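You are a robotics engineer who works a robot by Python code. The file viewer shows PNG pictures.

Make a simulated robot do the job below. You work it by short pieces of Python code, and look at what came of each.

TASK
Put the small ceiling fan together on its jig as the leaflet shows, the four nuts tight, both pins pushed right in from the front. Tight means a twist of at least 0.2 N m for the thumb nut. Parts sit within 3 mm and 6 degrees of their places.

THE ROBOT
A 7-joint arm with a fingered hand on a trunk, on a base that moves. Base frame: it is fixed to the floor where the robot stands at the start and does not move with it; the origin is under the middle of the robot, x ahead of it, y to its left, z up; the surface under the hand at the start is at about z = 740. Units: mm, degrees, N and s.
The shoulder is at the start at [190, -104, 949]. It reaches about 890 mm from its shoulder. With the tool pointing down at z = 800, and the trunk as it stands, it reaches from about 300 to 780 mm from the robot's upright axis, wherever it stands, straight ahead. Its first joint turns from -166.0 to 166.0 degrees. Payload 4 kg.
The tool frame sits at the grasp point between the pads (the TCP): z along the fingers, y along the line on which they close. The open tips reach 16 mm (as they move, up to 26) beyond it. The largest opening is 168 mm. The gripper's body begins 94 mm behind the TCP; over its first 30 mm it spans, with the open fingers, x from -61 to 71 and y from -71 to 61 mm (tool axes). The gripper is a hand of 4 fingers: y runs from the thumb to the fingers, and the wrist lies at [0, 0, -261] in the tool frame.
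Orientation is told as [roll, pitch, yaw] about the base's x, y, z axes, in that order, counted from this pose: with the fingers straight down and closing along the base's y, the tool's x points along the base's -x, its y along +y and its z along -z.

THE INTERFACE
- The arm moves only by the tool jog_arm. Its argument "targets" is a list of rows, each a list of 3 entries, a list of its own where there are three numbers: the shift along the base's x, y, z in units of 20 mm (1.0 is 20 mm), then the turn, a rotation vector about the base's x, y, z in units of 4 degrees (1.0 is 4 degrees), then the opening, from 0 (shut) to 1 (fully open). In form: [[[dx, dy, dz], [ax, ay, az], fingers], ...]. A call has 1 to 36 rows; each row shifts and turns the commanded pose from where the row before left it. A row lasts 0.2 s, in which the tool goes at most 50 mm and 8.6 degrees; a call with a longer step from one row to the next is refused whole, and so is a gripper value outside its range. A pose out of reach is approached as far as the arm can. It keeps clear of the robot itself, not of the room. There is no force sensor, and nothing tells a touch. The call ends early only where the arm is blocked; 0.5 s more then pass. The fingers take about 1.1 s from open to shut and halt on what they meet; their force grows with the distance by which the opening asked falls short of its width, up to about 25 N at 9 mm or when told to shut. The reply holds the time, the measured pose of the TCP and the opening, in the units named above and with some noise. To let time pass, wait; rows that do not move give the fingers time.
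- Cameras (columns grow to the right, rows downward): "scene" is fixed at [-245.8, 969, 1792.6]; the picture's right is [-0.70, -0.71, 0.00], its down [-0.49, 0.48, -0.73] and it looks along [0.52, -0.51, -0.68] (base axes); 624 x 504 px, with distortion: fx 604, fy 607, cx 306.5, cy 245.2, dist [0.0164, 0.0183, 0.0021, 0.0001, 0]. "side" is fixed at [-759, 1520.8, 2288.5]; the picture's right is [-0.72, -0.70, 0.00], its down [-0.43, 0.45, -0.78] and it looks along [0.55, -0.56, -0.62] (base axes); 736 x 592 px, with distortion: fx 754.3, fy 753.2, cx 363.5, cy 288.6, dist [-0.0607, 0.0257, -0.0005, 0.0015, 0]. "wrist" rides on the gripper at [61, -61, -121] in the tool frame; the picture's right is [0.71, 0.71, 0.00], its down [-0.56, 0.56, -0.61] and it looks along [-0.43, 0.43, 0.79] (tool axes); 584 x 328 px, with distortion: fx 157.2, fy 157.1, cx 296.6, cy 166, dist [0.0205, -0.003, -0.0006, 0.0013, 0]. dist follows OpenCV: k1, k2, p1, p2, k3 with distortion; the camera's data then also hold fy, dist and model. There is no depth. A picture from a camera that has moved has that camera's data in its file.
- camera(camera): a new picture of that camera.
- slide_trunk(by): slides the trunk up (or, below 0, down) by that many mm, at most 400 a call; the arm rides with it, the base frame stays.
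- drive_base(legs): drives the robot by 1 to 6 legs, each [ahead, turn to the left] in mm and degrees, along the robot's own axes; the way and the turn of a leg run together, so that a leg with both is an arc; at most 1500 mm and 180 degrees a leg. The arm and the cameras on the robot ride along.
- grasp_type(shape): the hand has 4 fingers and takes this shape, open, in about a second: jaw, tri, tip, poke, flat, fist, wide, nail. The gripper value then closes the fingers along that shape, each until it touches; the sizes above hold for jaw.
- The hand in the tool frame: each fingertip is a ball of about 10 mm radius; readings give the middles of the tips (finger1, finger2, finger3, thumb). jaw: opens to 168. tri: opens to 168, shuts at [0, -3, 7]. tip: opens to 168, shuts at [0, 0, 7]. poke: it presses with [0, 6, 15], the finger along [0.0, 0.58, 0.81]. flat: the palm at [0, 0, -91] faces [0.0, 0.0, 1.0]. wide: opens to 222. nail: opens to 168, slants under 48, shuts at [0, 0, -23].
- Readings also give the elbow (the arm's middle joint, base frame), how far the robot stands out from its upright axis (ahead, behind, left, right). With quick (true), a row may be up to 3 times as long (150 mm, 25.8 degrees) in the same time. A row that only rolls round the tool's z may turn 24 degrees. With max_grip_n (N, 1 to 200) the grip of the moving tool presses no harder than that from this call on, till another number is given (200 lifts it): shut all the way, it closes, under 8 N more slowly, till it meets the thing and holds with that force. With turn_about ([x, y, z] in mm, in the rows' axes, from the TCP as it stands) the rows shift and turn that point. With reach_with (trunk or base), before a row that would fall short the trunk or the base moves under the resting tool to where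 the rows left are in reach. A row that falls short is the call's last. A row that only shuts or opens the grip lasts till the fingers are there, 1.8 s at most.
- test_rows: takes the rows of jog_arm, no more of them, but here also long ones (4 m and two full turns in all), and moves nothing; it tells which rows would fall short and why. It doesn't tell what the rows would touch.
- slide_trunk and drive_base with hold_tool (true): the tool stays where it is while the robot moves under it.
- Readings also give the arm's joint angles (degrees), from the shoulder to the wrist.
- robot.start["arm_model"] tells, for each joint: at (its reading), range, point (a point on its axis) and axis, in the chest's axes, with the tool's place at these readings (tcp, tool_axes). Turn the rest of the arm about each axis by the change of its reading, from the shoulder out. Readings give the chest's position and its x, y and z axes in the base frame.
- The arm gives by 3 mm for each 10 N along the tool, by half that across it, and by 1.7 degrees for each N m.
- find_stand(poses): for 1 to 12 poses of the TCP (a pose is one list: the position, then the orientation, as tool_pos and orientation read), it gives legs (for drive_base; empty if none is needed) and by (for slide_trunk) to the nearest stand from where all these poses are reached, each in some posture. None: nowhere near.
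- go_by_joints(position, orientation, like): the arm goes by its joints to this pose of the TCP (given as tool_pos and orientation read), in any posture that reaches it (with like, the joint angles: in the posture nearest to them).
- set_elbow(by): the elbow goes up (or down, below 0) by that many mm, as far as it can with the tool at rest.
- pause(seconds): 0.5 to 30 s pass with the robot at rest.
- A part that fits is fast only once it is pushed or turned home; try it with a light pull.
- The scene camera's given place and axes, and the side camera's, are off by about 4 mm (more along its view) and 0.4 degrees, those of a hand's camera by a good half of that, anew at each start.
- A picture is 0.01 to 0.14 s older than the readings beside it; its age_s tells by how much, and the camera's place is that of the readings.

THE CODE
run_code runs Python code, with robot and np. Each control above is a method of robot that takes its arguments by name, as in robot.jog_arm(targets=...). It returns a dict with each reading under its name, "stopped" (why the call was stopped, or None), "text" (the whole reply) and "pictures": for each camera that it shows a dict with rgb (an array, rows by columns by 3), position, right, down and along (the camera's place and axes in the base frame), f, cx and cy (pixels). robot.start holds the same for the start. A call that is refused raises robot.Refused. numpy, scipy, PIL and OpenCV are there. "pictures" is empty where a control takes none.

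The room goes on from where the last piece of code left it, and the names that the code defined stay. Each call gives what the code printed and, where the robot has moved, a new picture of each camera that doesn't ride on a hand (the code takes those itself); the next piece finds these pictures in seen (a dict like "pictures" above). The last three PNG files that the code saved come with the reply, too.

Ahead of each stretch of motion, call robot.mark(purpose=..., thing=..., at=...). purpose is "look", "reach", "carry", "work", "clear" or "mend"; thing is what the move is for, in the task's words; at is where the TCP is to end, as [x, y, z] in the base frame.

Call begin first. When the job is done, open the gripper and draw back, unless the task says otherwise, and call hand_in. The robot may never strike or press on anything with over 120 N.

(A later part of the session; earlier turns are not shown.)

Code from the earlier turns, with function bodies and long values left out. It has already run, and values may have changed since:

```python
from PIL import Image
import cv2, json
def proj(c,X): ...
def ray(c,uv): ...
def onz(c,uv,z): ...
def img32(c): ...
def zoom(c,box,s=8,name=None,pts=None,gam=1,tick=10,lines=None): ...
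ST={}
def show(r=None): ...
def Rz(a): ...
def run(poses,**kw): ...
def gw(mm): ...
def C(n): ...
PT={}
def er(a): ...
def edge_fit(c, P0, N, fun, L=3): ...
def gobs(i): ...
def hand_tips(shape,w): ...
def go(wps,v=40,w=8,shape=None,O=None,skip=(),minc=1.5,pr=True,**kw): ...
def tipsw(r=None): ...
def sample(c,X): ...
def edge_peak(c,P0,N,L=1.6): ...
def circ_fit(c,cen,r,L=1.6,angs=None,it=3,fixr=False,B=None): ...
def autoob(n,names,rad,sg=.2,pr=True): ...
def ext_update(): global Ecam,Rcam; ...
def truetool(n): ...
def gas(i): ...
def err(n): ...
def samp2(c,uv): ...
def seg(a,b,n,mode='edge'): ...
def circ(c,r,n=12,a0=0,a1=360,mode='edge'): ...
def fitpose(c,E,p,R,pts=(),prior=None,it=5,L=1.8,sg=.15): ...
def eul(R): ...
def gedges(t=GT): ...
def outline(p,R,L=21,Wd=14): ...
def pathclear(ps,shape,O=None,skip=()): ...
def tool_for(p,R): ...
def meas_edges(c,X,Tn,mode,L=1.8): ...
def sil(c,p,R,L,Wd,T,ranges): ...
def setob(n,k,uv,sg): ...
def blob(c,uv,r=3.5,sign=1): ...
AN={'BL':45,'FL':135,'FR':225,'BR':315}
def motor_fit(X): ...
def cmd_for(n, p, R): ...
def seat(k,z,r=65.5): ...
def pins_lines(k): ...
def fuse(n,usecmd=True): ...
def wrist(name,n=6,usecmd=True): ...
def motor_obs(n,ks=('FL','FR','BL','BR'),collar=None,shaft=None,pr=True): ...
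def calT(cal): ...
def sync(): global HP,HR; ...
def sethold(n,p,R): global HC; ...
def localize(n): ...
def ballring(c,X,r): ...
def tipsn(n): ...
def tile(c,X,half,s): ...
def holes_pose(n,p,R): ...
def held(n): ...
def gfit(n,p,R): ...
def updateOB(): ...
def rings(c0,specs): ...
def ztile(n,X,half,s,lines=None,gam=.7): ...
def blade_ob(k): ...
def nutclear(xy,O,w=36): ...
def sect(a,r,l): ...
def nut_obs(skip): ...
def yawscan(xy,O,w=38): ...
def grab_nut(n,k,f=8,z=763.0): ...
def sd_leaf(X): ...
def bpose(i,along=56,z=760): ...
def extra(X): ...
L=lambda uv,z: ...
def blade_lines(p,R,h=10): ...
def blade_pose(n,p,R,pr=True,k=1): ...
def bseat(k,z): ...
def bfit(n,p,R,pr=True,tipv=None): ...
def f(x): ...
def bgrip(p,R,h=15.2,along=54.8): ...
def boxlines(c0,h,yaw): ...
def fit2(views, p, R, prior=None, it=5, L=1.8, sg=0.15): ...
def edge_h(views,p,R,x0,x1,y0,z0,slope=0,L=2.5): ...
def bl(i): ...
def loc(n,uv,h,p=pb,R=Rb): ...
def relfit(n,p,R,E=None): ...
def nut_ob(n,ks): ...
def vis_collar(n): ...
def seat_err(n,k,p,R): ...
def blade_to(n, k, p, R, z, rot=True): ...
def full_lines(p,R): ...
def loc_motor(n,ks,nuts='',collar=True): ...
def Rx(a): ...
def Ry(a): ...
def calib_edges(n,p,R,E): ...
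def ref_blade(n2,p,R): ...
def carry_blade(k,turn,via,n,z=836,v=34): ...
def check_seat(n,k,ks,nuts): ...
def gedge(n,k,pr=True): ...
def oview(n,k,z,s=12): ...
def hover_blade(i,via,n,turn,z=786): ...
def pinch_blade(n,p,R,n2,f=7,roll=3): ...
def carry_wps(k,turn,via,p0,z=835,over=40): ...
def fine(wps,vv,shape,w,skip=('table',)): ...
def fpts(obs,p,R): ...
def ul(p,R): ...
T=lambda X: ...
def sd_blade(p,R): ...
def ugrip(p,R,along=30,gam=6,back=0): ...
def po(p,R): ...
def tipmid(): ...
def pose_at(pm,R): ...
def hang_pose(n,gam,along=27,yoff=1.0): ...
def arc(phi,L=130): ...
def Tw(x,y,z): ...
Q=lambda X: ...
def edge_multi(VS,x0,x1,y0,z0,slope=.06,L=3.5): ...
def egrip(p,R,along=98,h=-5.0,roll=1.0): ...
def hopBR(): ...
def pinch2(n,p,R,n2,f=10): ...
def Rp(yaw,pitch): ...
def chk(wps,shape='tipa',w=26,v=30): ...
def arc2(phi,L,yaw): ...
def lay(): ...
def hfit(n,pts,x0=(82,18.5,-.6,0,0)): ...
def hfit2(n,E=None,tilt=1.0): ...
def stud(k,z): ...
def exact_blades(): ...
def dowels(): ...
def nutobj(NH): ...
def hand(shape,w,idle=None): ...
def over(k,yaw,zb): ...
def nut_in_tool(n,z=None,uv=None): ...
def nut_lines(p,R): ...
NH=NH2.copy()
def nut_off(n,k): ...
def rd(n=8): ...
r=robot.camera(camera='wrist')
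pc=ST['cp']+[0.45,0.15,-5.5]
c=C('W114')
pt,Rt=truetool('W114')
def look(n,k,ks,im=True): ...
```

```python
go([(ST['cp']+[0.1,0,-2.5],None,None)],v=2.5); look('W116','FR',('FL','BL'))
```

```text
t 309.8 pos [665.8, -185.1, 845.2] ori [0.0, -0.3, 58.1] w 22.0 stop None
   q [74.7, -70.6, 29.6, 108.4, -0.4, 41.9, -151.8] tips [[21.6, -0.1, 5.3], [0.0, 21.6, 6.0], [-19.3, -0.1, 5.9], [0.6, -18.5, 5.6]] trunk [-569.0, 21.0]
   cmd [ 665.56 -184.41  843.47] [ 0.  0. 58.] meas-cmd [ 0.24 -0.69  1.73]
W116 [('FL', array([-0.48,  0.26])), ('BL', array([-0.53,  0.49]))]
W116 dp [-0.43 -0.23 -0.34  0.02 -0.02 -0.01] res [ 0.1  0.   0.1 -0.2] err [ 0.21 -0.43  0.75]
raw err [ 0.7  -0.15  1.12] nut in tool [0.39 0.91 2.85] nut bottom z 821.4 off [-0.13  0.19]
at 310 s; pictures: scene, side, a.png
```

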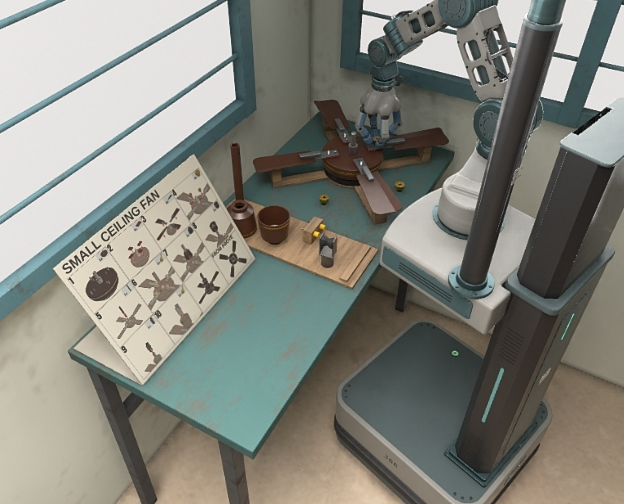

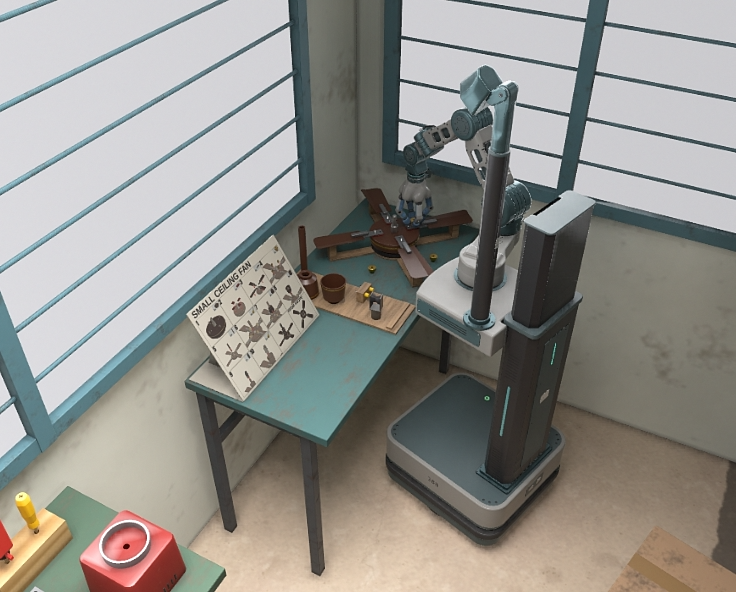

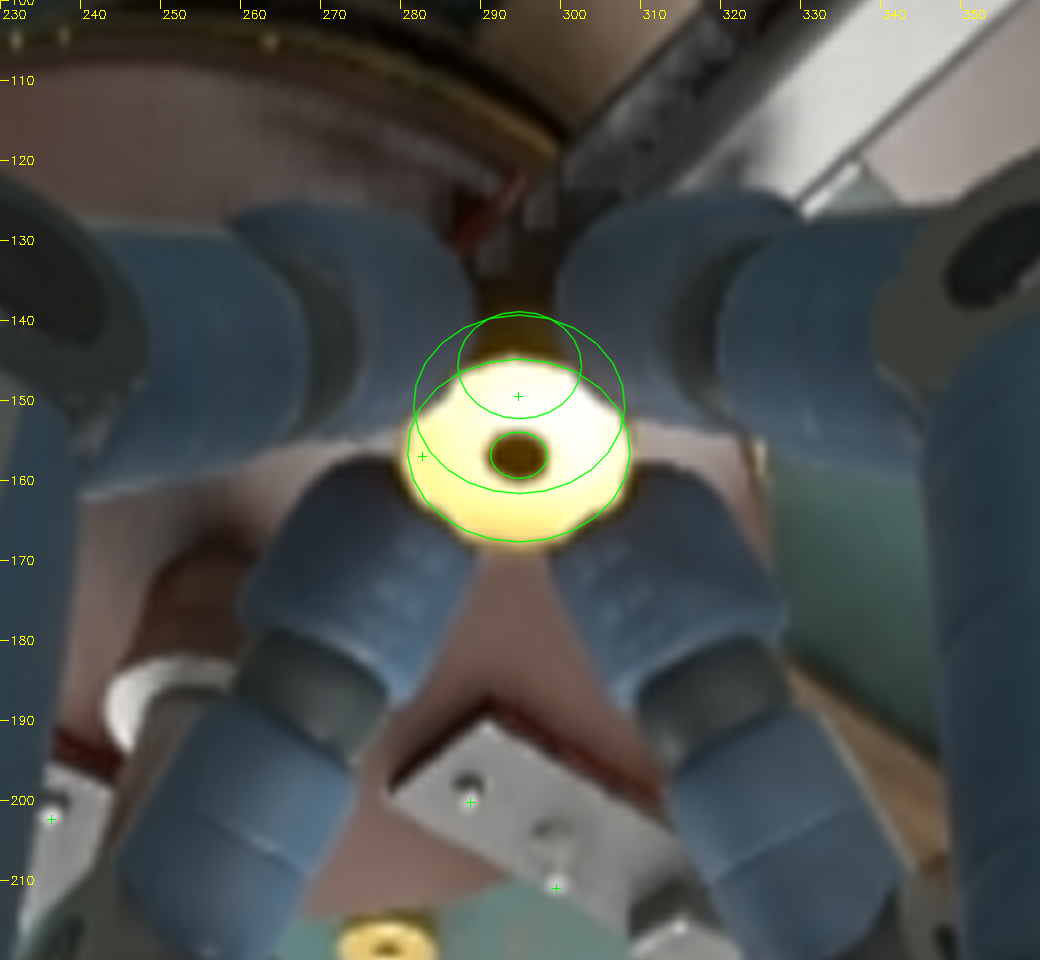

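```python
robot.mark(purpose='work',thing='thumb nut',at=[float(x) for x in stud('FR',841)])
pt,Rt=truetool('W116'); pc=ST['cp']+np.r_[(Rt@np.r_[0.5,0.8,0])[:2],0]*.8
go([(pc,-90,None)],v=5,w=8.5); look('W117','FR',('BL','BR'))
```

```text
t 312.7 pos [663.9, -186.4, 844.6] ori [0.2, -0.5, -32.3] w 22.0 stop None
   q [70.7, -66.1, 27.5, 112.2, 0.1, 39.7, -62.3] tips [[21.6, -0.1, 5.3], [-0.2, 19.6, 5.9], [-19.3, -0.1, 5.9], [0.6, -18.5, 5.6]] trunk [-569.0, 21.0]
   cmd [ 664.81 -184.41  843.47] [  0.   0. -32.] meas-cmd [-0.91 -1.99  1.13]
W117 [('BL', array([ 7.14, -1.05])), ('BR', array([ 0.2, -0. ]))]
W117 dp [ 0.59 -0.27 -0.06  0.    0.01  0.03] res [-6.7  0.8  0.2 -0.2] err [ 0.76 -2.01  1.01]
raw err [ 0.15 -1.69  1.06] nut in tool [0.57 0.87 2.85] nut bottom z 821.6 off [ 0.81 -0.32]
at 313 s; pictures: scene, side, a.png
```

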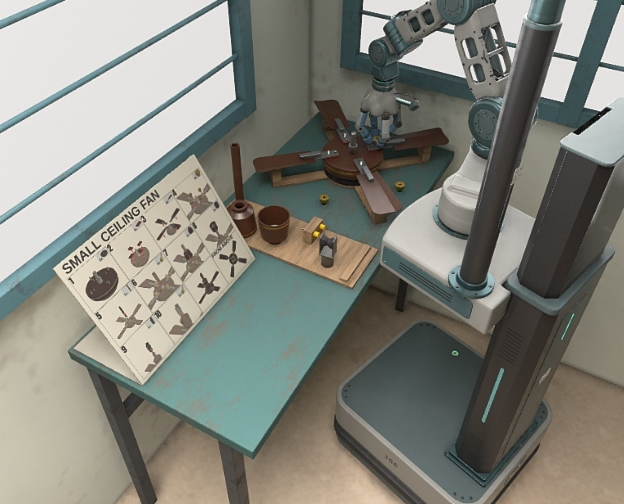

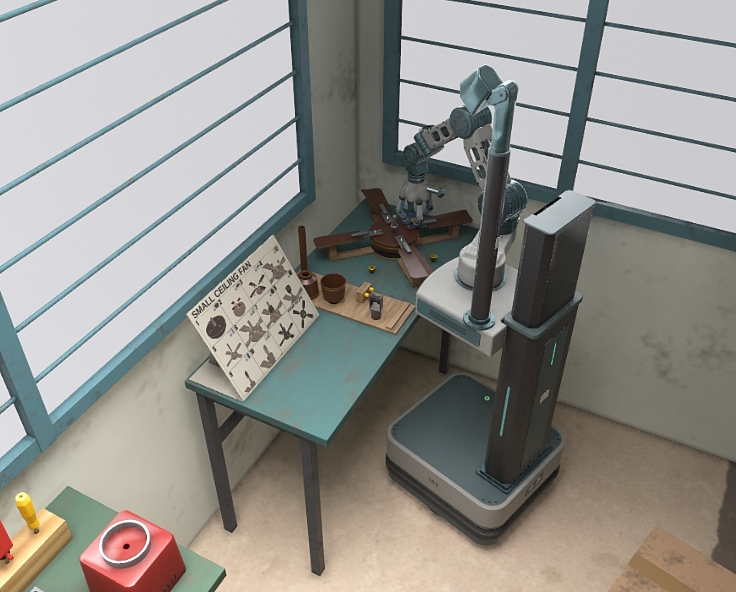

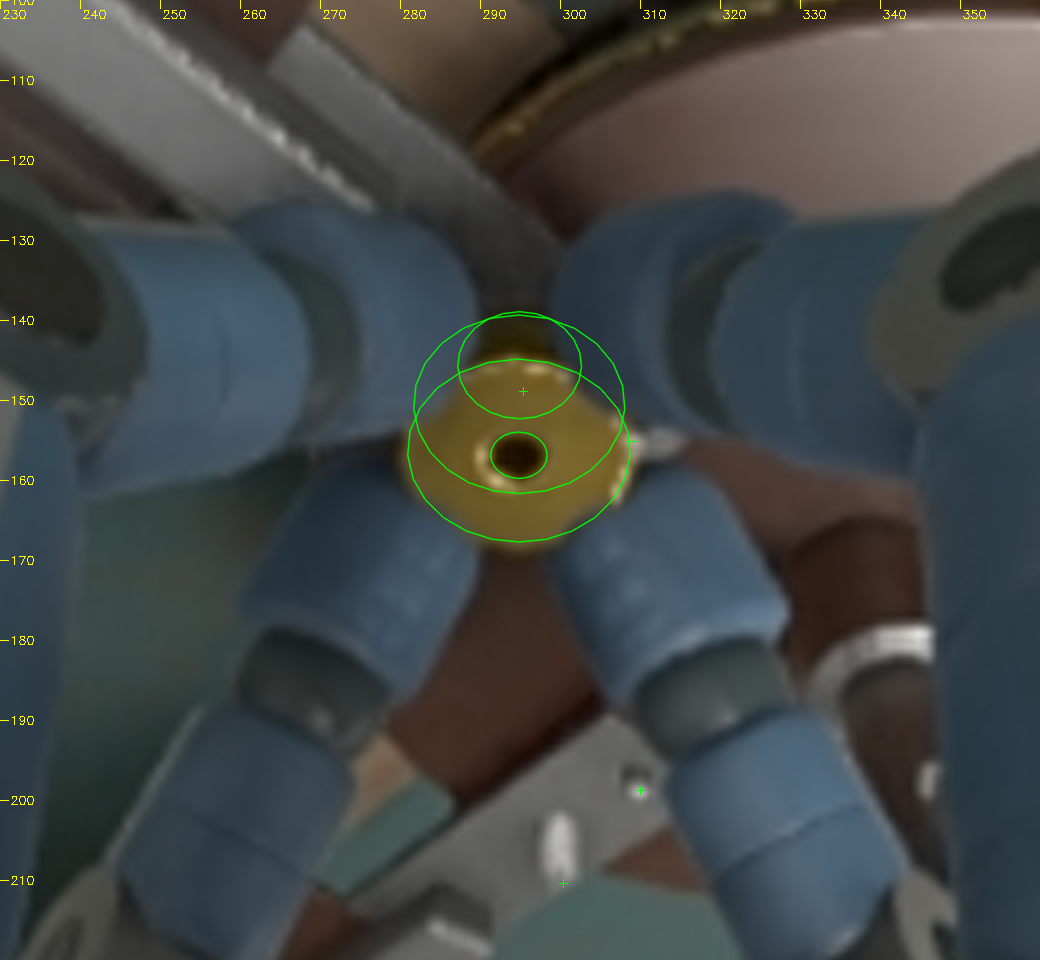

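```python
def roll(deg,step=20,g=None,**kw):
    n=int(np.ceil(abs(deg)/step)); st=np.ones(n+1); st[0]=st[-1]=.5
    if n==1: st=np.ones(1)
    a=np.cumsum(st)/st.sum()*deg; p=ST['cp'].copy(); R0_=ST['cR'].copy(); g=ST['g'] if g is None else g
    return run([(p,Rz(x)@R0_,g) for x in a],**kw)
roll(-222,step=19); show(); look('W118','FR',())
print(ST['r']["joints allow a turn about the tool's z of"])
```

```text
t 315.9 pos [665.2, -184.0, 843.8] ori [0.0, -0.4, 105.7] w 21.7 stop None
   q [52.7, -42.7, 21.6, 122.9, -0.6, 35.6, 154.8] tips [[21.6, -0.1, 5.3], [-0.2, 19.6, 5.9], [-19.3, -0.1, 5.9], [0.6, -18.5, 5.6]] trunk [-569.0, 21.0]
   cmd [ 664.81 -184.41  843.47] [  0.   0. 106.] meas-cmd [0.39 0.41 0.33]
raw err [ 0.47  0.42 -0.27] nut in tool [0.46 0.51 2.85] nut bottom z 820.3 off [-0.25  0.36]
[20.0, -330.0]
at 316 s; pictures: scene, side, a.png
```

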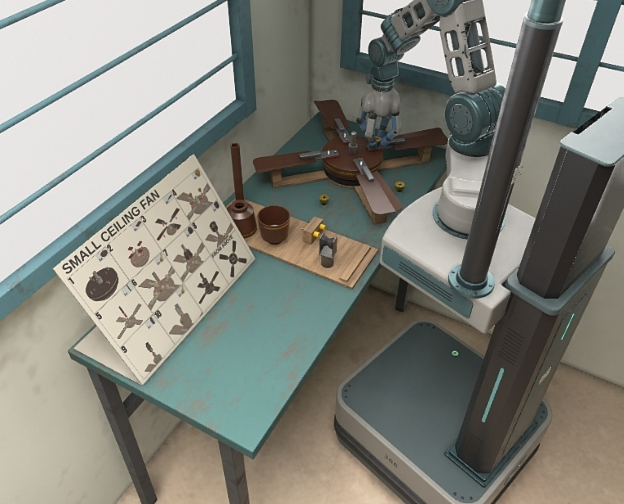

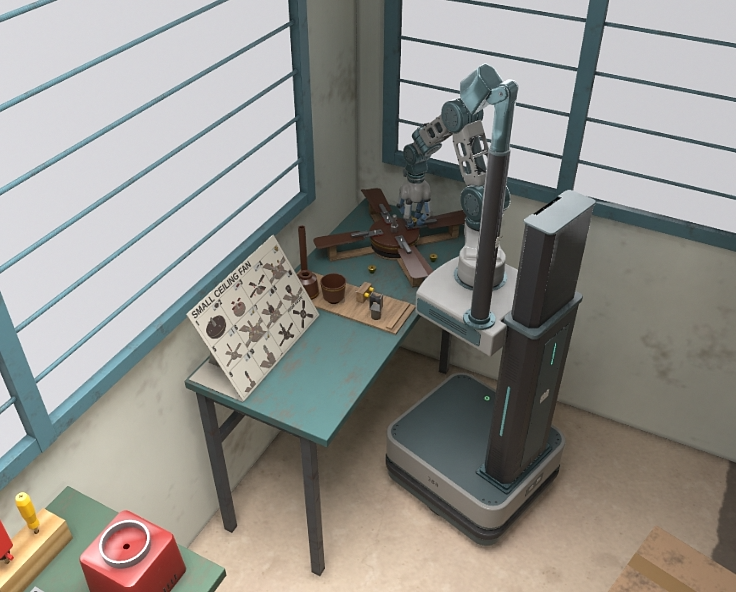

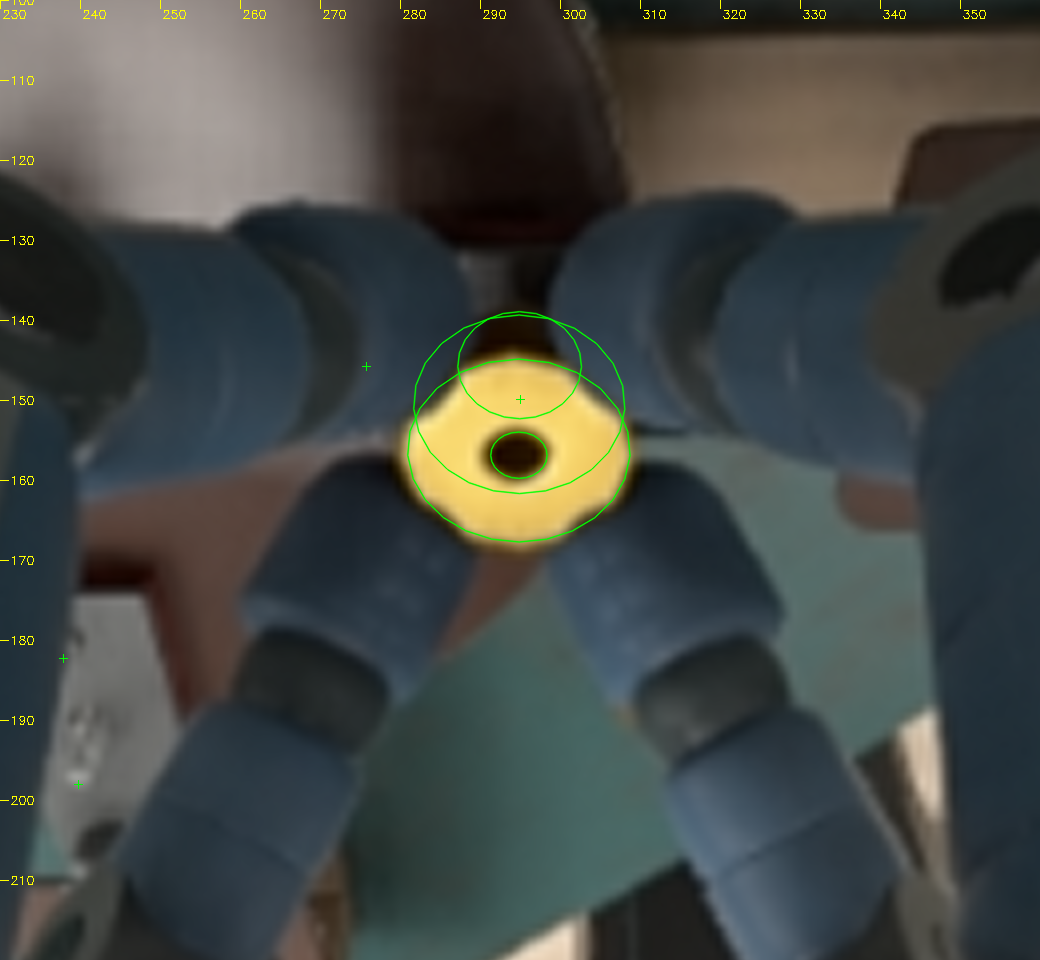

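```python
def regrip(z,back,f=8,w=32,zup=846.3,name=None):
    p=ST['cp'].copy(); R=ST['cR'].copy()
    run([(p,R,gw(w)),(np.r_[p[:2],zup],R,gw(w))]) 
    if name: wrist(name,usecmd=False)
    roll(back,step=23.5)
    run([(np.r_[p[:2],z],ST['cR'],gw(w)),(np.r_[p[:2],z],ST['cR'],0.0)],max_grip_n=f)
regrip(843.3,322,name='W119'); show(); look('W120','FR',('FL','BL'),im=False)
c=C('W119'); pt,Rt=truetool('W119'); print(nut_in_tool('W119',z=pt[2]-840.5))
Image.fromarray(np.hstack([zoom(C('W119'),(255,120,335,190),10,gam=.9),zoom(C('W120'),(255,120,335,190),10,gam=1.5)])).save('a.png')
```

```text
t 321.7 pos [664.8, -184.8, 842.8] ori [0.0, -0.4, 67.9] w 20.1 stop None
   q [73.7, -69.4, 29.3, 109.3, -0.5, 41.3, -161.9] tips [[21.4, 0.8, 6.0], [-0.6, 20.0, 7.3], [-18.7, 0.1, 6.6], [0.1, -19.7, 6.7]] trunk [-569.0, 21.0]
   cmd [ 664.81 -184.41  843.3 ] [ 0.  0. 68.] meas-cmd [-0.01 -0.39 -0.5 ]
W120 [('FL', array([-0.64,  0.29])), ('BL', array([-7.38, -2.37]))]
W120 dp [-1.03  0.11 -0.18  0.   -0.01 -0.03] res [-0.2 -0.4  6.4  2.2] err [-1.07  0.43 -0.36]
raw err [ 0.03  0.34 -0.18] nut in tool [-0.11  0.41  2.85] nut bottom z 820.1 off [-2.14  0.93]
[-0.86 -0.53  6.28]
at 322 s; pictures: scene, side, a.png
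```

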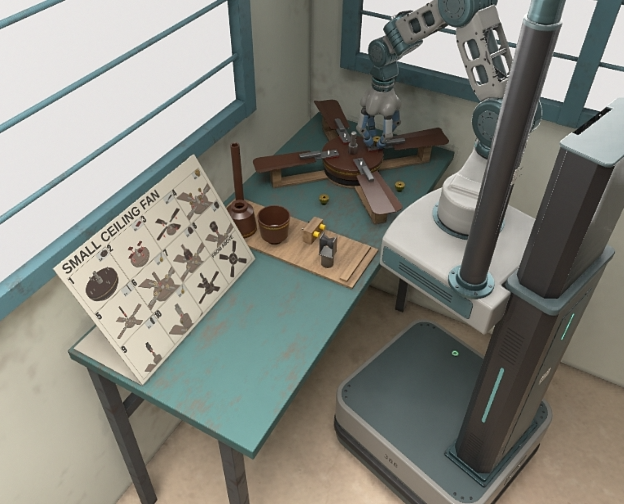

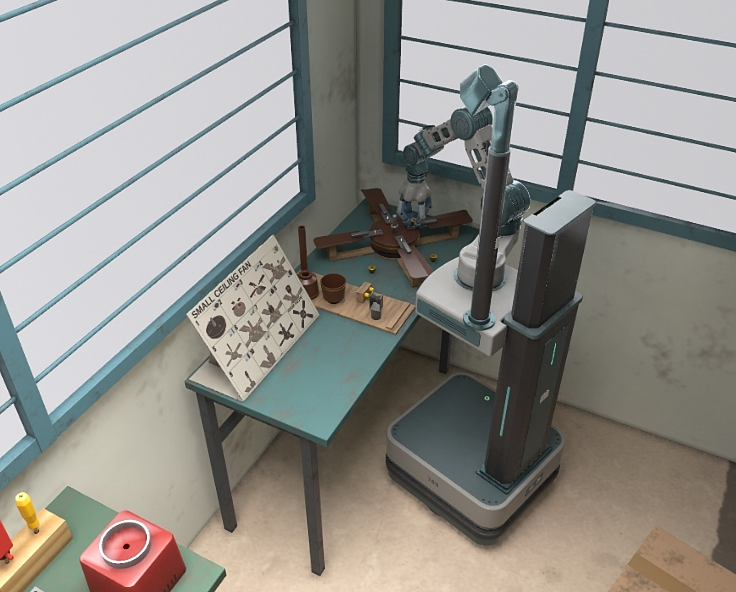

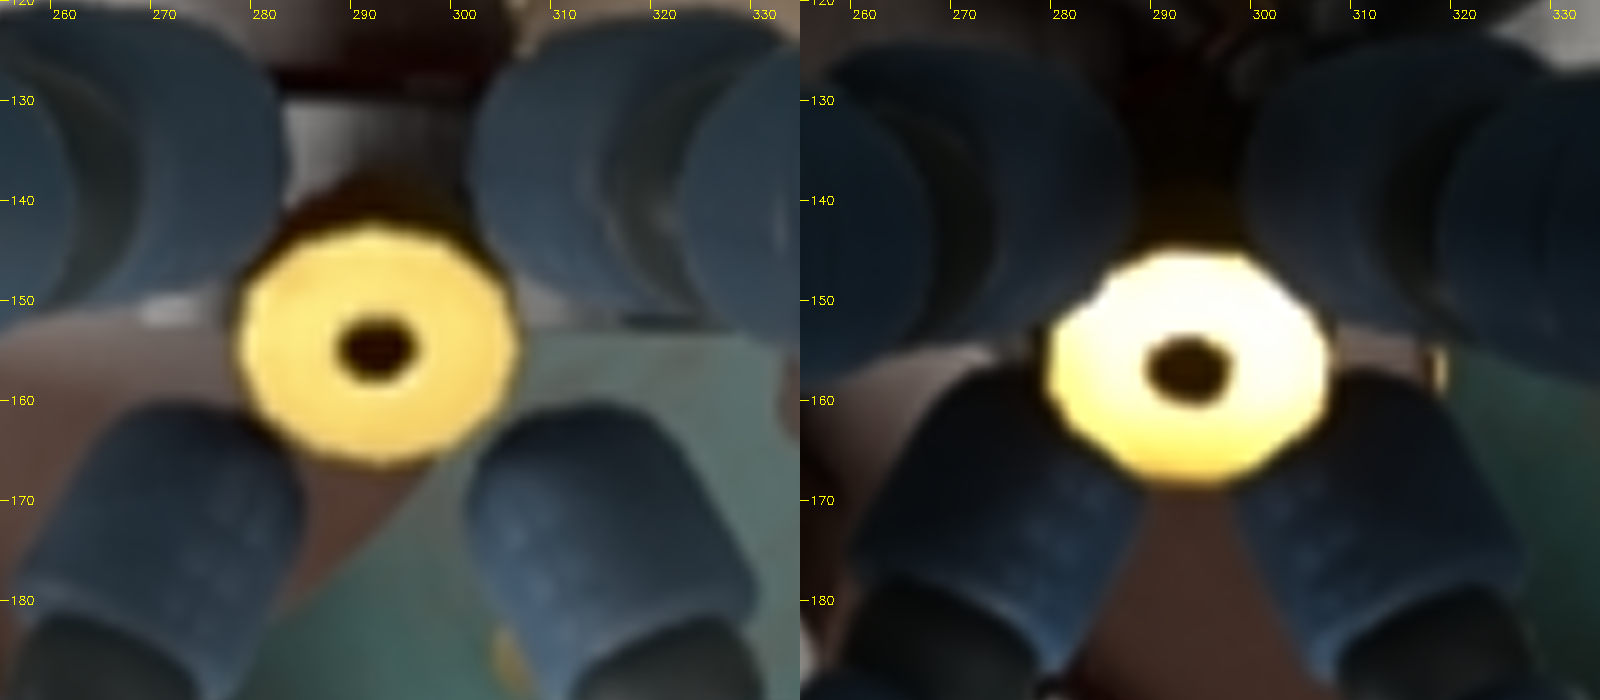

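```python
def facet(n,z=2.85,all_=False):
    c=C(n); pt,Rt=truetool(n); cen=pt+Rt@nut_in_tool(n,z=z)
    A=np.arange(0,360,2.); 
    if not all_: A=A[(np.abs((A%90)-45)<=17)]
    N=np.c_[np.cos(np.radians(A)),np.sin(np.radians(A)),0*A]@Rt.T; rr=np.linspace(11,15.5,46)
    v=samp2(c,proj(c,cen+rr[None,:,None]*N[:,None,:])); y=v[...,0]-0.6*v[...,2]*0+0*v[...,1]
    y=v[...,0]; a=y[:,:4].mean(1,keepdims=True); b=y[:,-4:].mean(1,keepdims=True); r=11+4.5*np.clip((y-b)/(a-b),0,1).mean(1)
    th=np.radians(A); G=(A//90).astype(int)
    B=np.c_[np.cos(12*th),np.sin(12*th)]
    if all_: Bx=np.column_stack([np.ones(len(A))]+[f(m*th) for m in (1,2,3,4) for f in (np.cos,np.sin)])
    else: Bx=np.column_stack([(G==g)*((A%90-45)/17)**m for g in range(4) for m in (0,1)])
    x=np.linalg.lstsq(np.c_[B,Bx],r,rcond=None)[0]
    return round(np.degrees(np.arctan2(x[1],x[0]))/12%30,1),round(np.hypot(*x[:2]),3)
for n in ['W111','W112','W113','W116','W117','W118','W120']: print(n,facet(n))
print('W119',facet('W119',6.3,True),facet('W119',6.3))
roll(-160,step=19); show(); look('W121','FR',(),im=False); print(facet('W121'))
zoom(C('W121'),(255,120,335,190),10,gam=.9,name='a.png');
```

```text
W111 (np.float64(9.0), np.float64(0.1))
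W112 (np.float64(11.1), np.float64(0.099))
W113 (np.float64(10.2), np.float64(0.125))
W116 (np.float64(11.4), np.float64(0.143))
W117 (np.float64(11.5), np.float64(0.302))
W118 (np.float64(13.2), np.float64(0.113))
W120 (np.float64(6.6), np.float64(0.144))
W119 (np.float64(13.8), np.float64(0.145)) (np.float64(13.5), np.float64(0.122))
t 324.1 pos [663.3, -186.0, 842.1] ori [-0.2, -0.3, -92.1] w 20.7 stop None
   q [66.7, -61.6, 26.7, 114.4, 0.4, 39.0, -3.1] tips [[20.0, -0.5, 5.2], [-0.6, 20.0, 7.3], [-18.7, 0.1, 6.6], [-0.1, -19.4, 6.7]] trunk [-569.0, 21.0]
   cmd [ 664.81 -184.41  843.3 ] [  0.   0. -92.] meas-cmd [-1.51 -1.59 -1.2 ]
raw err [-0.27 -1.14 -0.69] nut in tool [-0.11  0.5   2.85] nut bottom z 819.7 off [0.44 0.02]
(np.float64(3.9), np.float64(0.133))
at 324 s; pictures: scene, side, a.png
```

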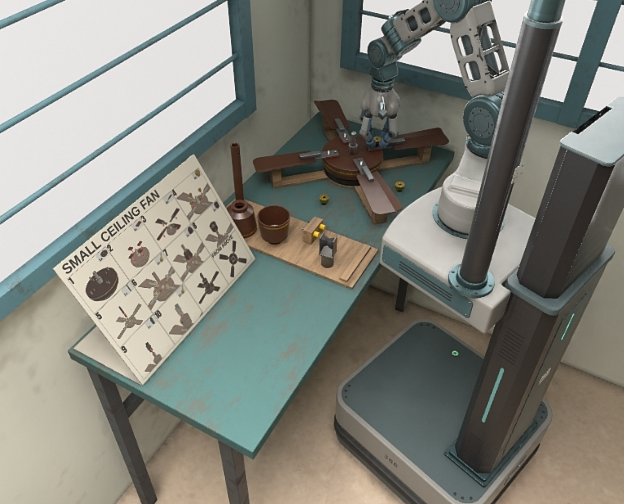

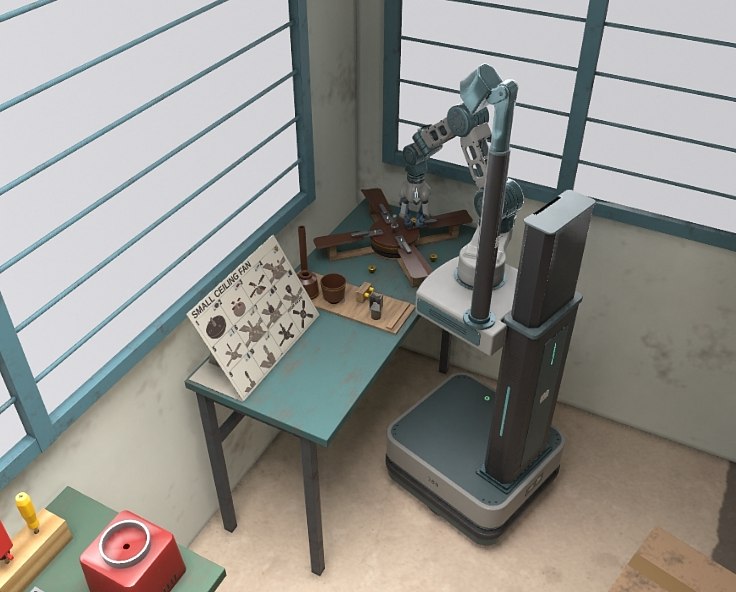

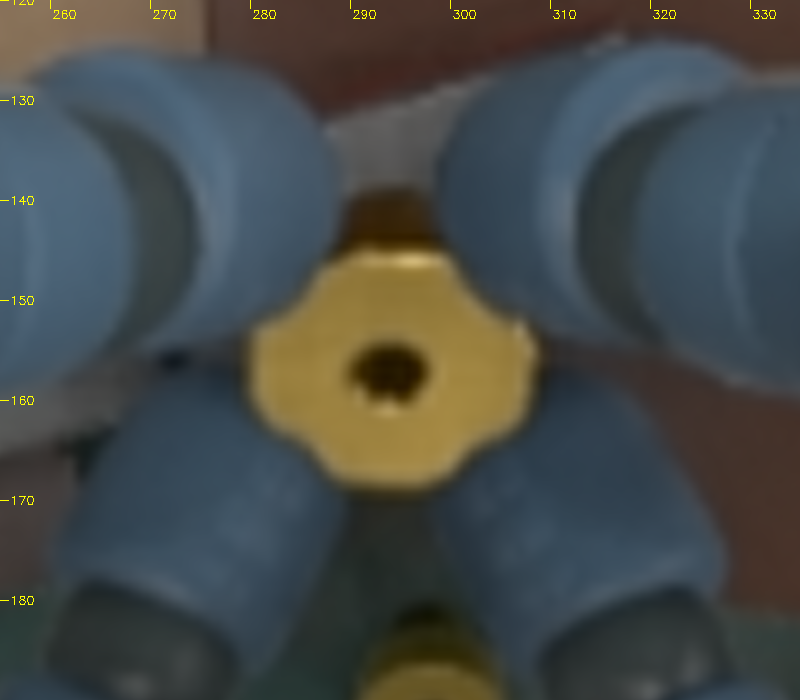

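```python
roll(-165,step=19); show(); look('W122','FR',(),im=False); print(facet('W122'))
zoom(C('W122'),(255,120,335,190),10,gam=.9,name='a.png');
```

```text
t 326.9 pos [665.1, -184.6, 843.3] ori [-0.1, -0.2, 103.0] w 20.7 stop None
   q [53.7, -44.4, 21.8, 122.5, -0.3, 35.7, 157.9] tips [[20.0, -0.5, 5.2], [-0.6, 20.0, 7.3], [-18.7, 0.1, 6.6], [-0.1, -19.4, 6.7]] trunk [-569.0, 21.0]
   cmd [ 664.81 -184.41  843.3 ] [  0.   0. 103.] meas-cmd [ 0.29 -0.19  0.  ]
raw err [-0.31 -0.35 -0.71] nut in tool [-0.07  0.42  2.85] nut bottom z 819.7 off [-1.04 -0.47]
(np.float64(5.9), np.float64(0.118))
at 327 s; pictures: scene, side, a.png
```

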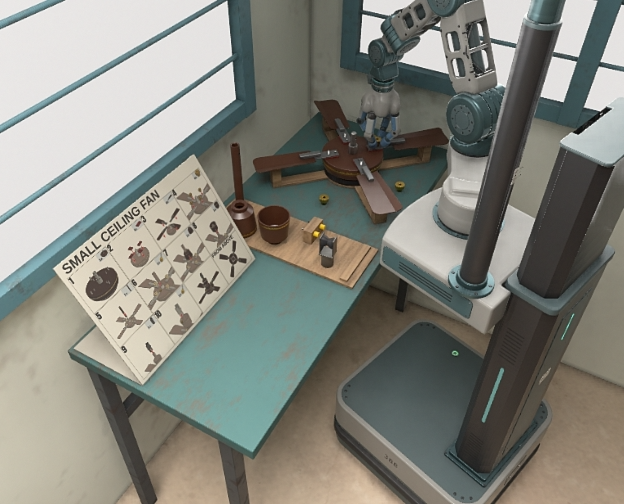

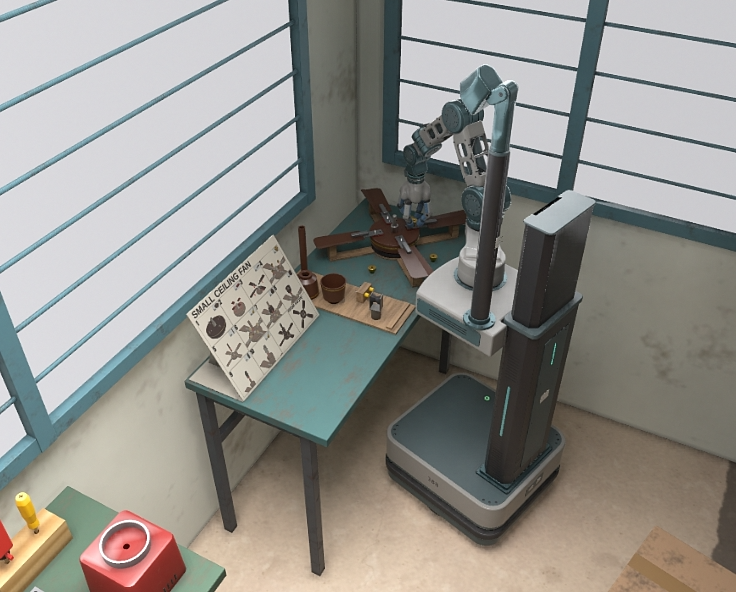

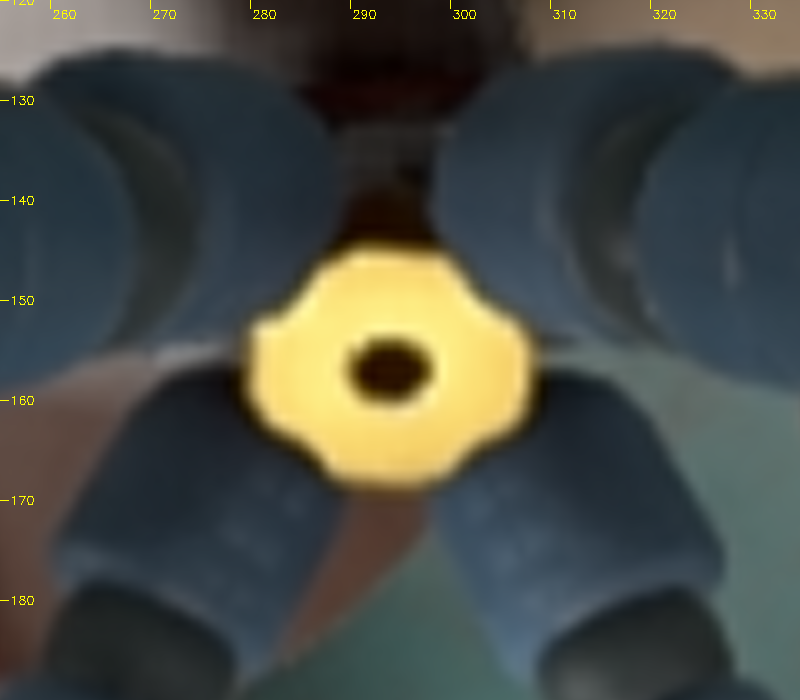

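```python
def nut_z(n,k,zg):
    # height of the nut's top, taking it to sit on the stud's axis
    c=C(n); h=blob(c,proj(c,stud(k,zg)),5.5,-1); o=c['position']; d=ray(c,h); a=stud(k,0)[:2]-o[:2]; s=(a@d[:2])/(d[:2]@d[:2]); X=o+s*d
    return round(X[2],2),round(float(np.cross(np.r_[d[:2]/np.linalg.norm(d[:2]),0],X-stud(k,0))[2]),2)
ps,Rs=bseat('FR',817.6)
def rect(n,z,s=10,x=(-45,45),y=(40,-40),k='FR'):
    ps,Rs=bseat(k,z); c=C(n); xs=np.arange(x[0],x[1],1/s); ys=np.arange(y[0],y[1],-1/s); X,Y=np.meshgrid(xs,ys)
    uv=proj(c,np.stack([X,Y,0*X],-1)@Rs.T+ps).astype(np.float32); a=cv2.remap(img32(c),uv[...,0],uv[...,1],cv2.INTER_CUBIC)
    a=(255*(np.clip(a,0,255)/255)**.6).astype(np.uint8).copy()
    for yy in (-13.75,13.75): cv2.line(a,(0,int((y[0]-yy)*s)),(a.shape[1],int((y[0]-yy)*s)),(0,255,0),1)
    return a
for n in ['W116','W117','W118','W119','W120','W121','W122']: print(n,nut_z(n,'FR',840))
for n in ['W118','W119','W122']:
    c=C(n); X=np.array([ps+Rs@[x,13.75,0] for x in (-4,-2,0,2)]); q,nn=meas_edges(c,X,np.tile(Rs[:,0],(4,1)),['grad']*4,2.0); print(n,[round(float((Rs.T@(onz(c,u,817.6)-ps))[1]),2) for u in q])
Image.fromarray(np.hstack([rect(n,817.6,s=7,x=(-35,35),y=(40,-50)) for n in ['W118','W119','W122']])).save('a.png')
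```

```text
W116 (np.float64(841.91), -0.02)
W117 (np.float64(842.5), -0.47)
W118 (np.float64(840.65), -0.46)
W119 (np.float64(841.32), -0.51)
W120 (np.float64(842.62), 0.87)
W121 (np.float64(840.57), -0.31)
W122 (np.float64(840.9), 0.2)
W118 [14.21, 14.55, 15.28, 15.34]
W119 [13.8, 13.75, 13.69, 13.63]
W122 [13.18, 13.55, 13.56, 13.31]
at 327 s; pictures: a.png
```

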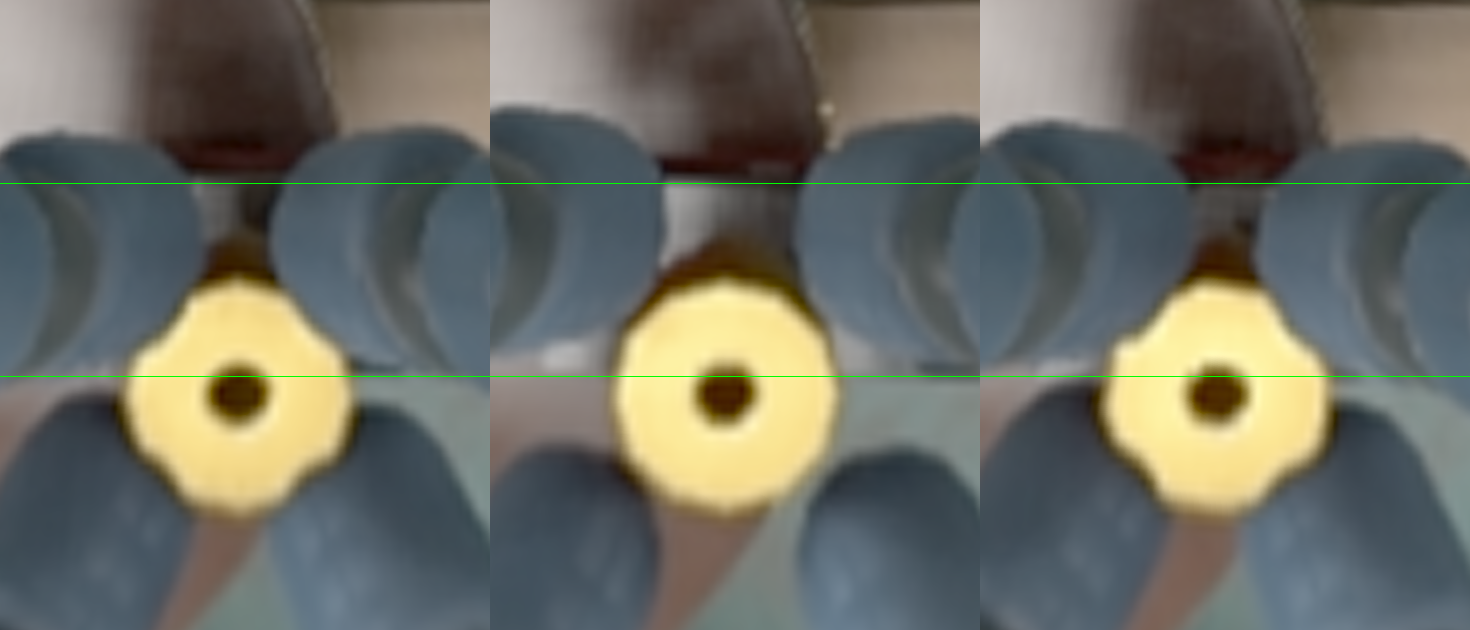

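```python
p=ST['cp'].copy()
run([(np.r_[p[:2],846.3],ST['cR'],0.0)]); show(); wrist('W123',usecmd=False); print(err('W123'),nut_in_tool('W123'))
def nut_h(n,k,zg=840):
    ps,Rs=bseat(k,817.6); c=C(n); X=np.array([ps+Rs@[x,13.75,0] for x in (-4,-3,-2,-1,0,1,2)]); q,nn=meas_edges(c,X,np.tile(Rs[:,0],(len(X),1)),['grad']*len(X),2.0)
    e=np.median([(Rs.T@(onz(c,u,817.6)-ps))[1] for u in q])-13.75; z=nut_z(n,k,zg)[0]
    return round(z+1.3*e,2),round(e,2)
for n in ['W118','W119','W122','W123']: print(n,nut_h(n,'FR'))
```

```text
t 327.6 pos [665.6, -184.9, 844.9] ori [0.0, -0.2, 103.1] w 20.5 stop None
   q [53.6, -44.3, 21.6, 122.3, -0.3, 36.3, 157.8] tips [[20.0, -0.5, 5.2], [-0.6, 20.0, 7.3], [-18.7, 0.1, 6.6], [-0.1, -19.4, 6.7]] trunk [-569.0, 21.0]
   cmd [ 664.81 -184.41  846.3 ] [  0.   0. 103.] meas-cmd [ 0.79 -0.49 -1.4 ]
[ 0.79 -0.14 -2.24] [ 0.67 -0.24  2.85]
W118 (np.float64(842.37), np.float64(1.32))
W119 (np.float64(841.28), np.float64(-0.03))
W122 (np.float64(840.59), np.float64(-0.24))
W123 (np.float64(841.2), np.float64(1.07))
at 328 s; pictures: scene, side
```

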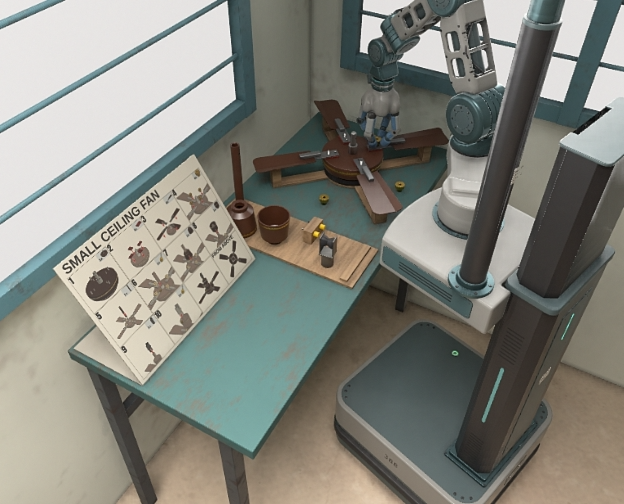

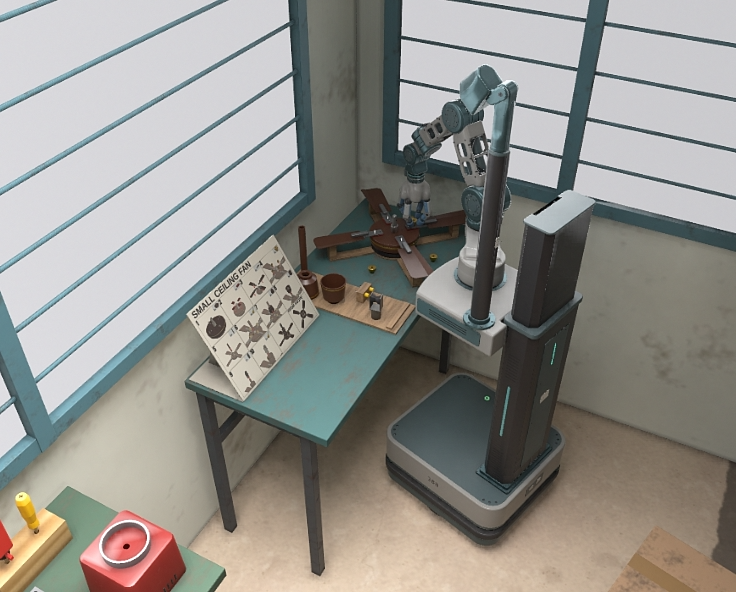

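```python
def regrip(z,back,f=8,w=32,zup=846.0,name=None):
    p=ST['cp'].copy(); R=ST['cR'].copy()
    run([(p,R,gw(w))]+([(np.r_[p[:2],zup],R,gw(w))] if abs(p[2]-zup)>.5 else [])) 
    if name: wrist(name,usecmd=False)
    roll(back,step=23.5)
    run([(np.r_[p[:2],z],ST['cR'],gw(w)),(np.r_[p[:2],z],ST['cR'],0.0)],max_grip_n=f)
regrip(843.0,325,name='W124'); show(); wrist('W125',usecmd=False); print(nut_h('W124','FR'),facet('W124',6,True),facet('W125'))
roll(-325,step=20); show(); wrist('W126',usecmd=False); print(nut_h('W126','FR'),facet('W126'),nut_in_tool('W126'))
Image.fromarray(np.hstack([zoom(C(n),(265,125,325,185),9,gam=.9) for n in ('W124','W125','W126')])).save('a.png')
```

```text
t 333.7 pos [664.5, -186.9, 843.4] ori [0.1, -0.3, 68.0] w 20.0 stop None
   q [74.8, -70.7, 29.7, 108.3, -0.4, 42.0, -161.7] tips [[19.4, 0.8, 7.3], [-0.1, 20.1, 7.2], [-20.3, 0.4, 7.2], [0.1, -19.2, 7.3]] trunk [-569.0, 21.0]
   cmd [ 664.81 -184.41  843.  ] [ 0.  0. 68.] meas-cmd [-0.31 -2.49  0.4 ]
(np.float64(840.46), np.float64(0.13)) (np.float64(5.6), np.float64(0.158)) (np.float64(28.9), np.float64(0.174))
t 337.9 pos [664.6, -185.1, 843.7] ori [0.0, -0.5, 103.1] w 19.5 stop None
   q [53.3, -43.5, 21.7, 122.4, -0.5, 36.1, 157.5] tips [[19.4, 0.8, 7.3], [-0.1, 20.1, 7.2], [-18.7, -0.4, 6.9], [0.1, -19.2, 7.3]] trunk [-569.0, 21.0]
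   cmd [ 664.81 -184.41  843.  ] [  0.   0. 103.] meas-cmd [-0.21 -0.69  0.7 ]
(np.float64(841.24), np.float64(0.48)) (np.float64(28.6), np.float64(0.137)) [ 0.14 -0.37  2.85]
at 338 s; pictures: scene, side, a.png
```

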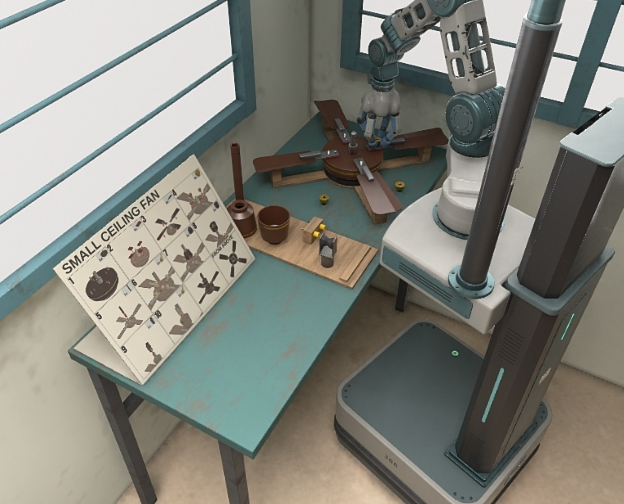

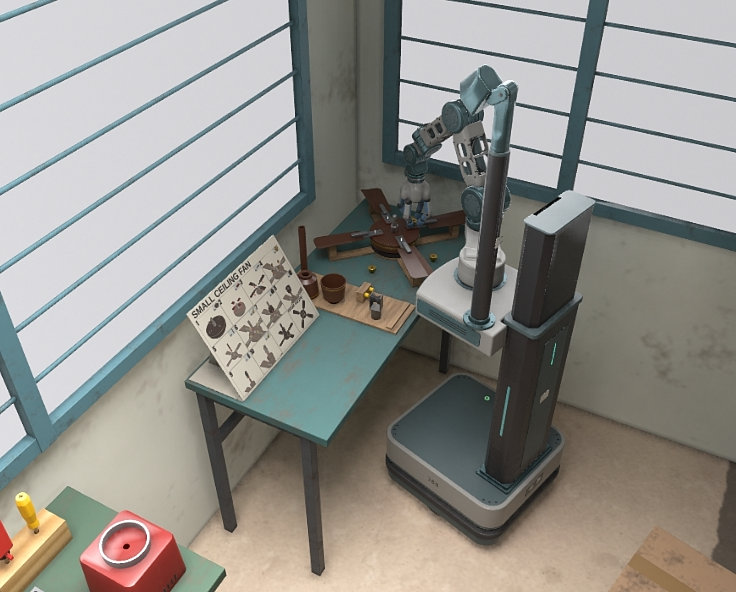

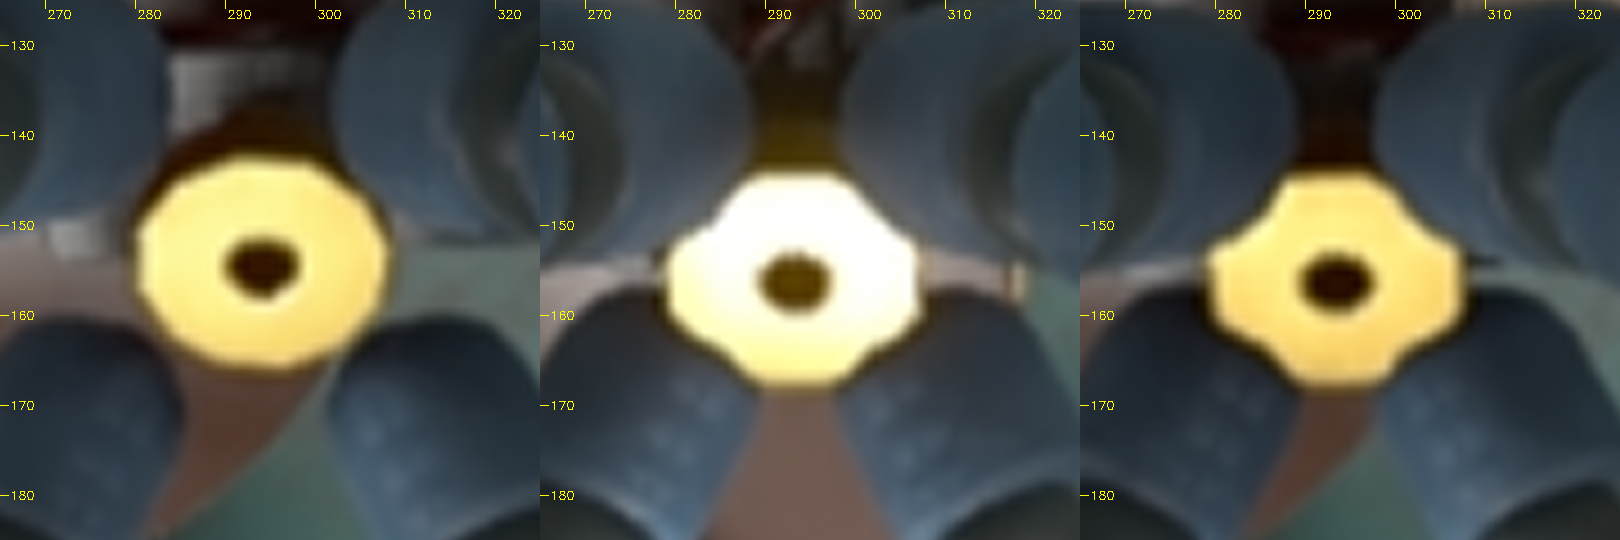

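```python
p=ST['cp'].copy(); R=ST['cR'].copy()
run([(p,R,gw(32)),(np.r_[p[:2],846.0],R,gw(32))]); show(); wrist('W127',n=10,usecmd=False); print(nut_h('W127','FR'),facet('W127',6,True))
Image.fromarray(np.hstack([rect(n,817.6,s=7,x=(-35,35),y=(40,-50)) for n in ['W119','W124','W127']])).save('a.png')
```

```text
t 339.2 pos [664.9, -186.9, 846.8] ori [0.0, -0.5, 103.0] w 30.8 stop None
   q [53.2, -43.4, 21.1, 122.3, -0.5, 36.8, 157.5] tips [[26.7, 0.5, 6.5], [-0.1, 26.0, 6.4], [-25.9, 0.7, 7.1], [0.1, -27.0, 6.8]] trunk [-569.0, 21.0]
   cmd [ 664.81 -184.41  846.  ] [  0.   0. 103.] meas-cmd [ 0.09 -2.49  0.8 ]
(np.float64(839.36), np.float64(0.61)) (np.float64(27.4), np.float64(0.142))
at 339 s; pictures: scene, side, a.png
```

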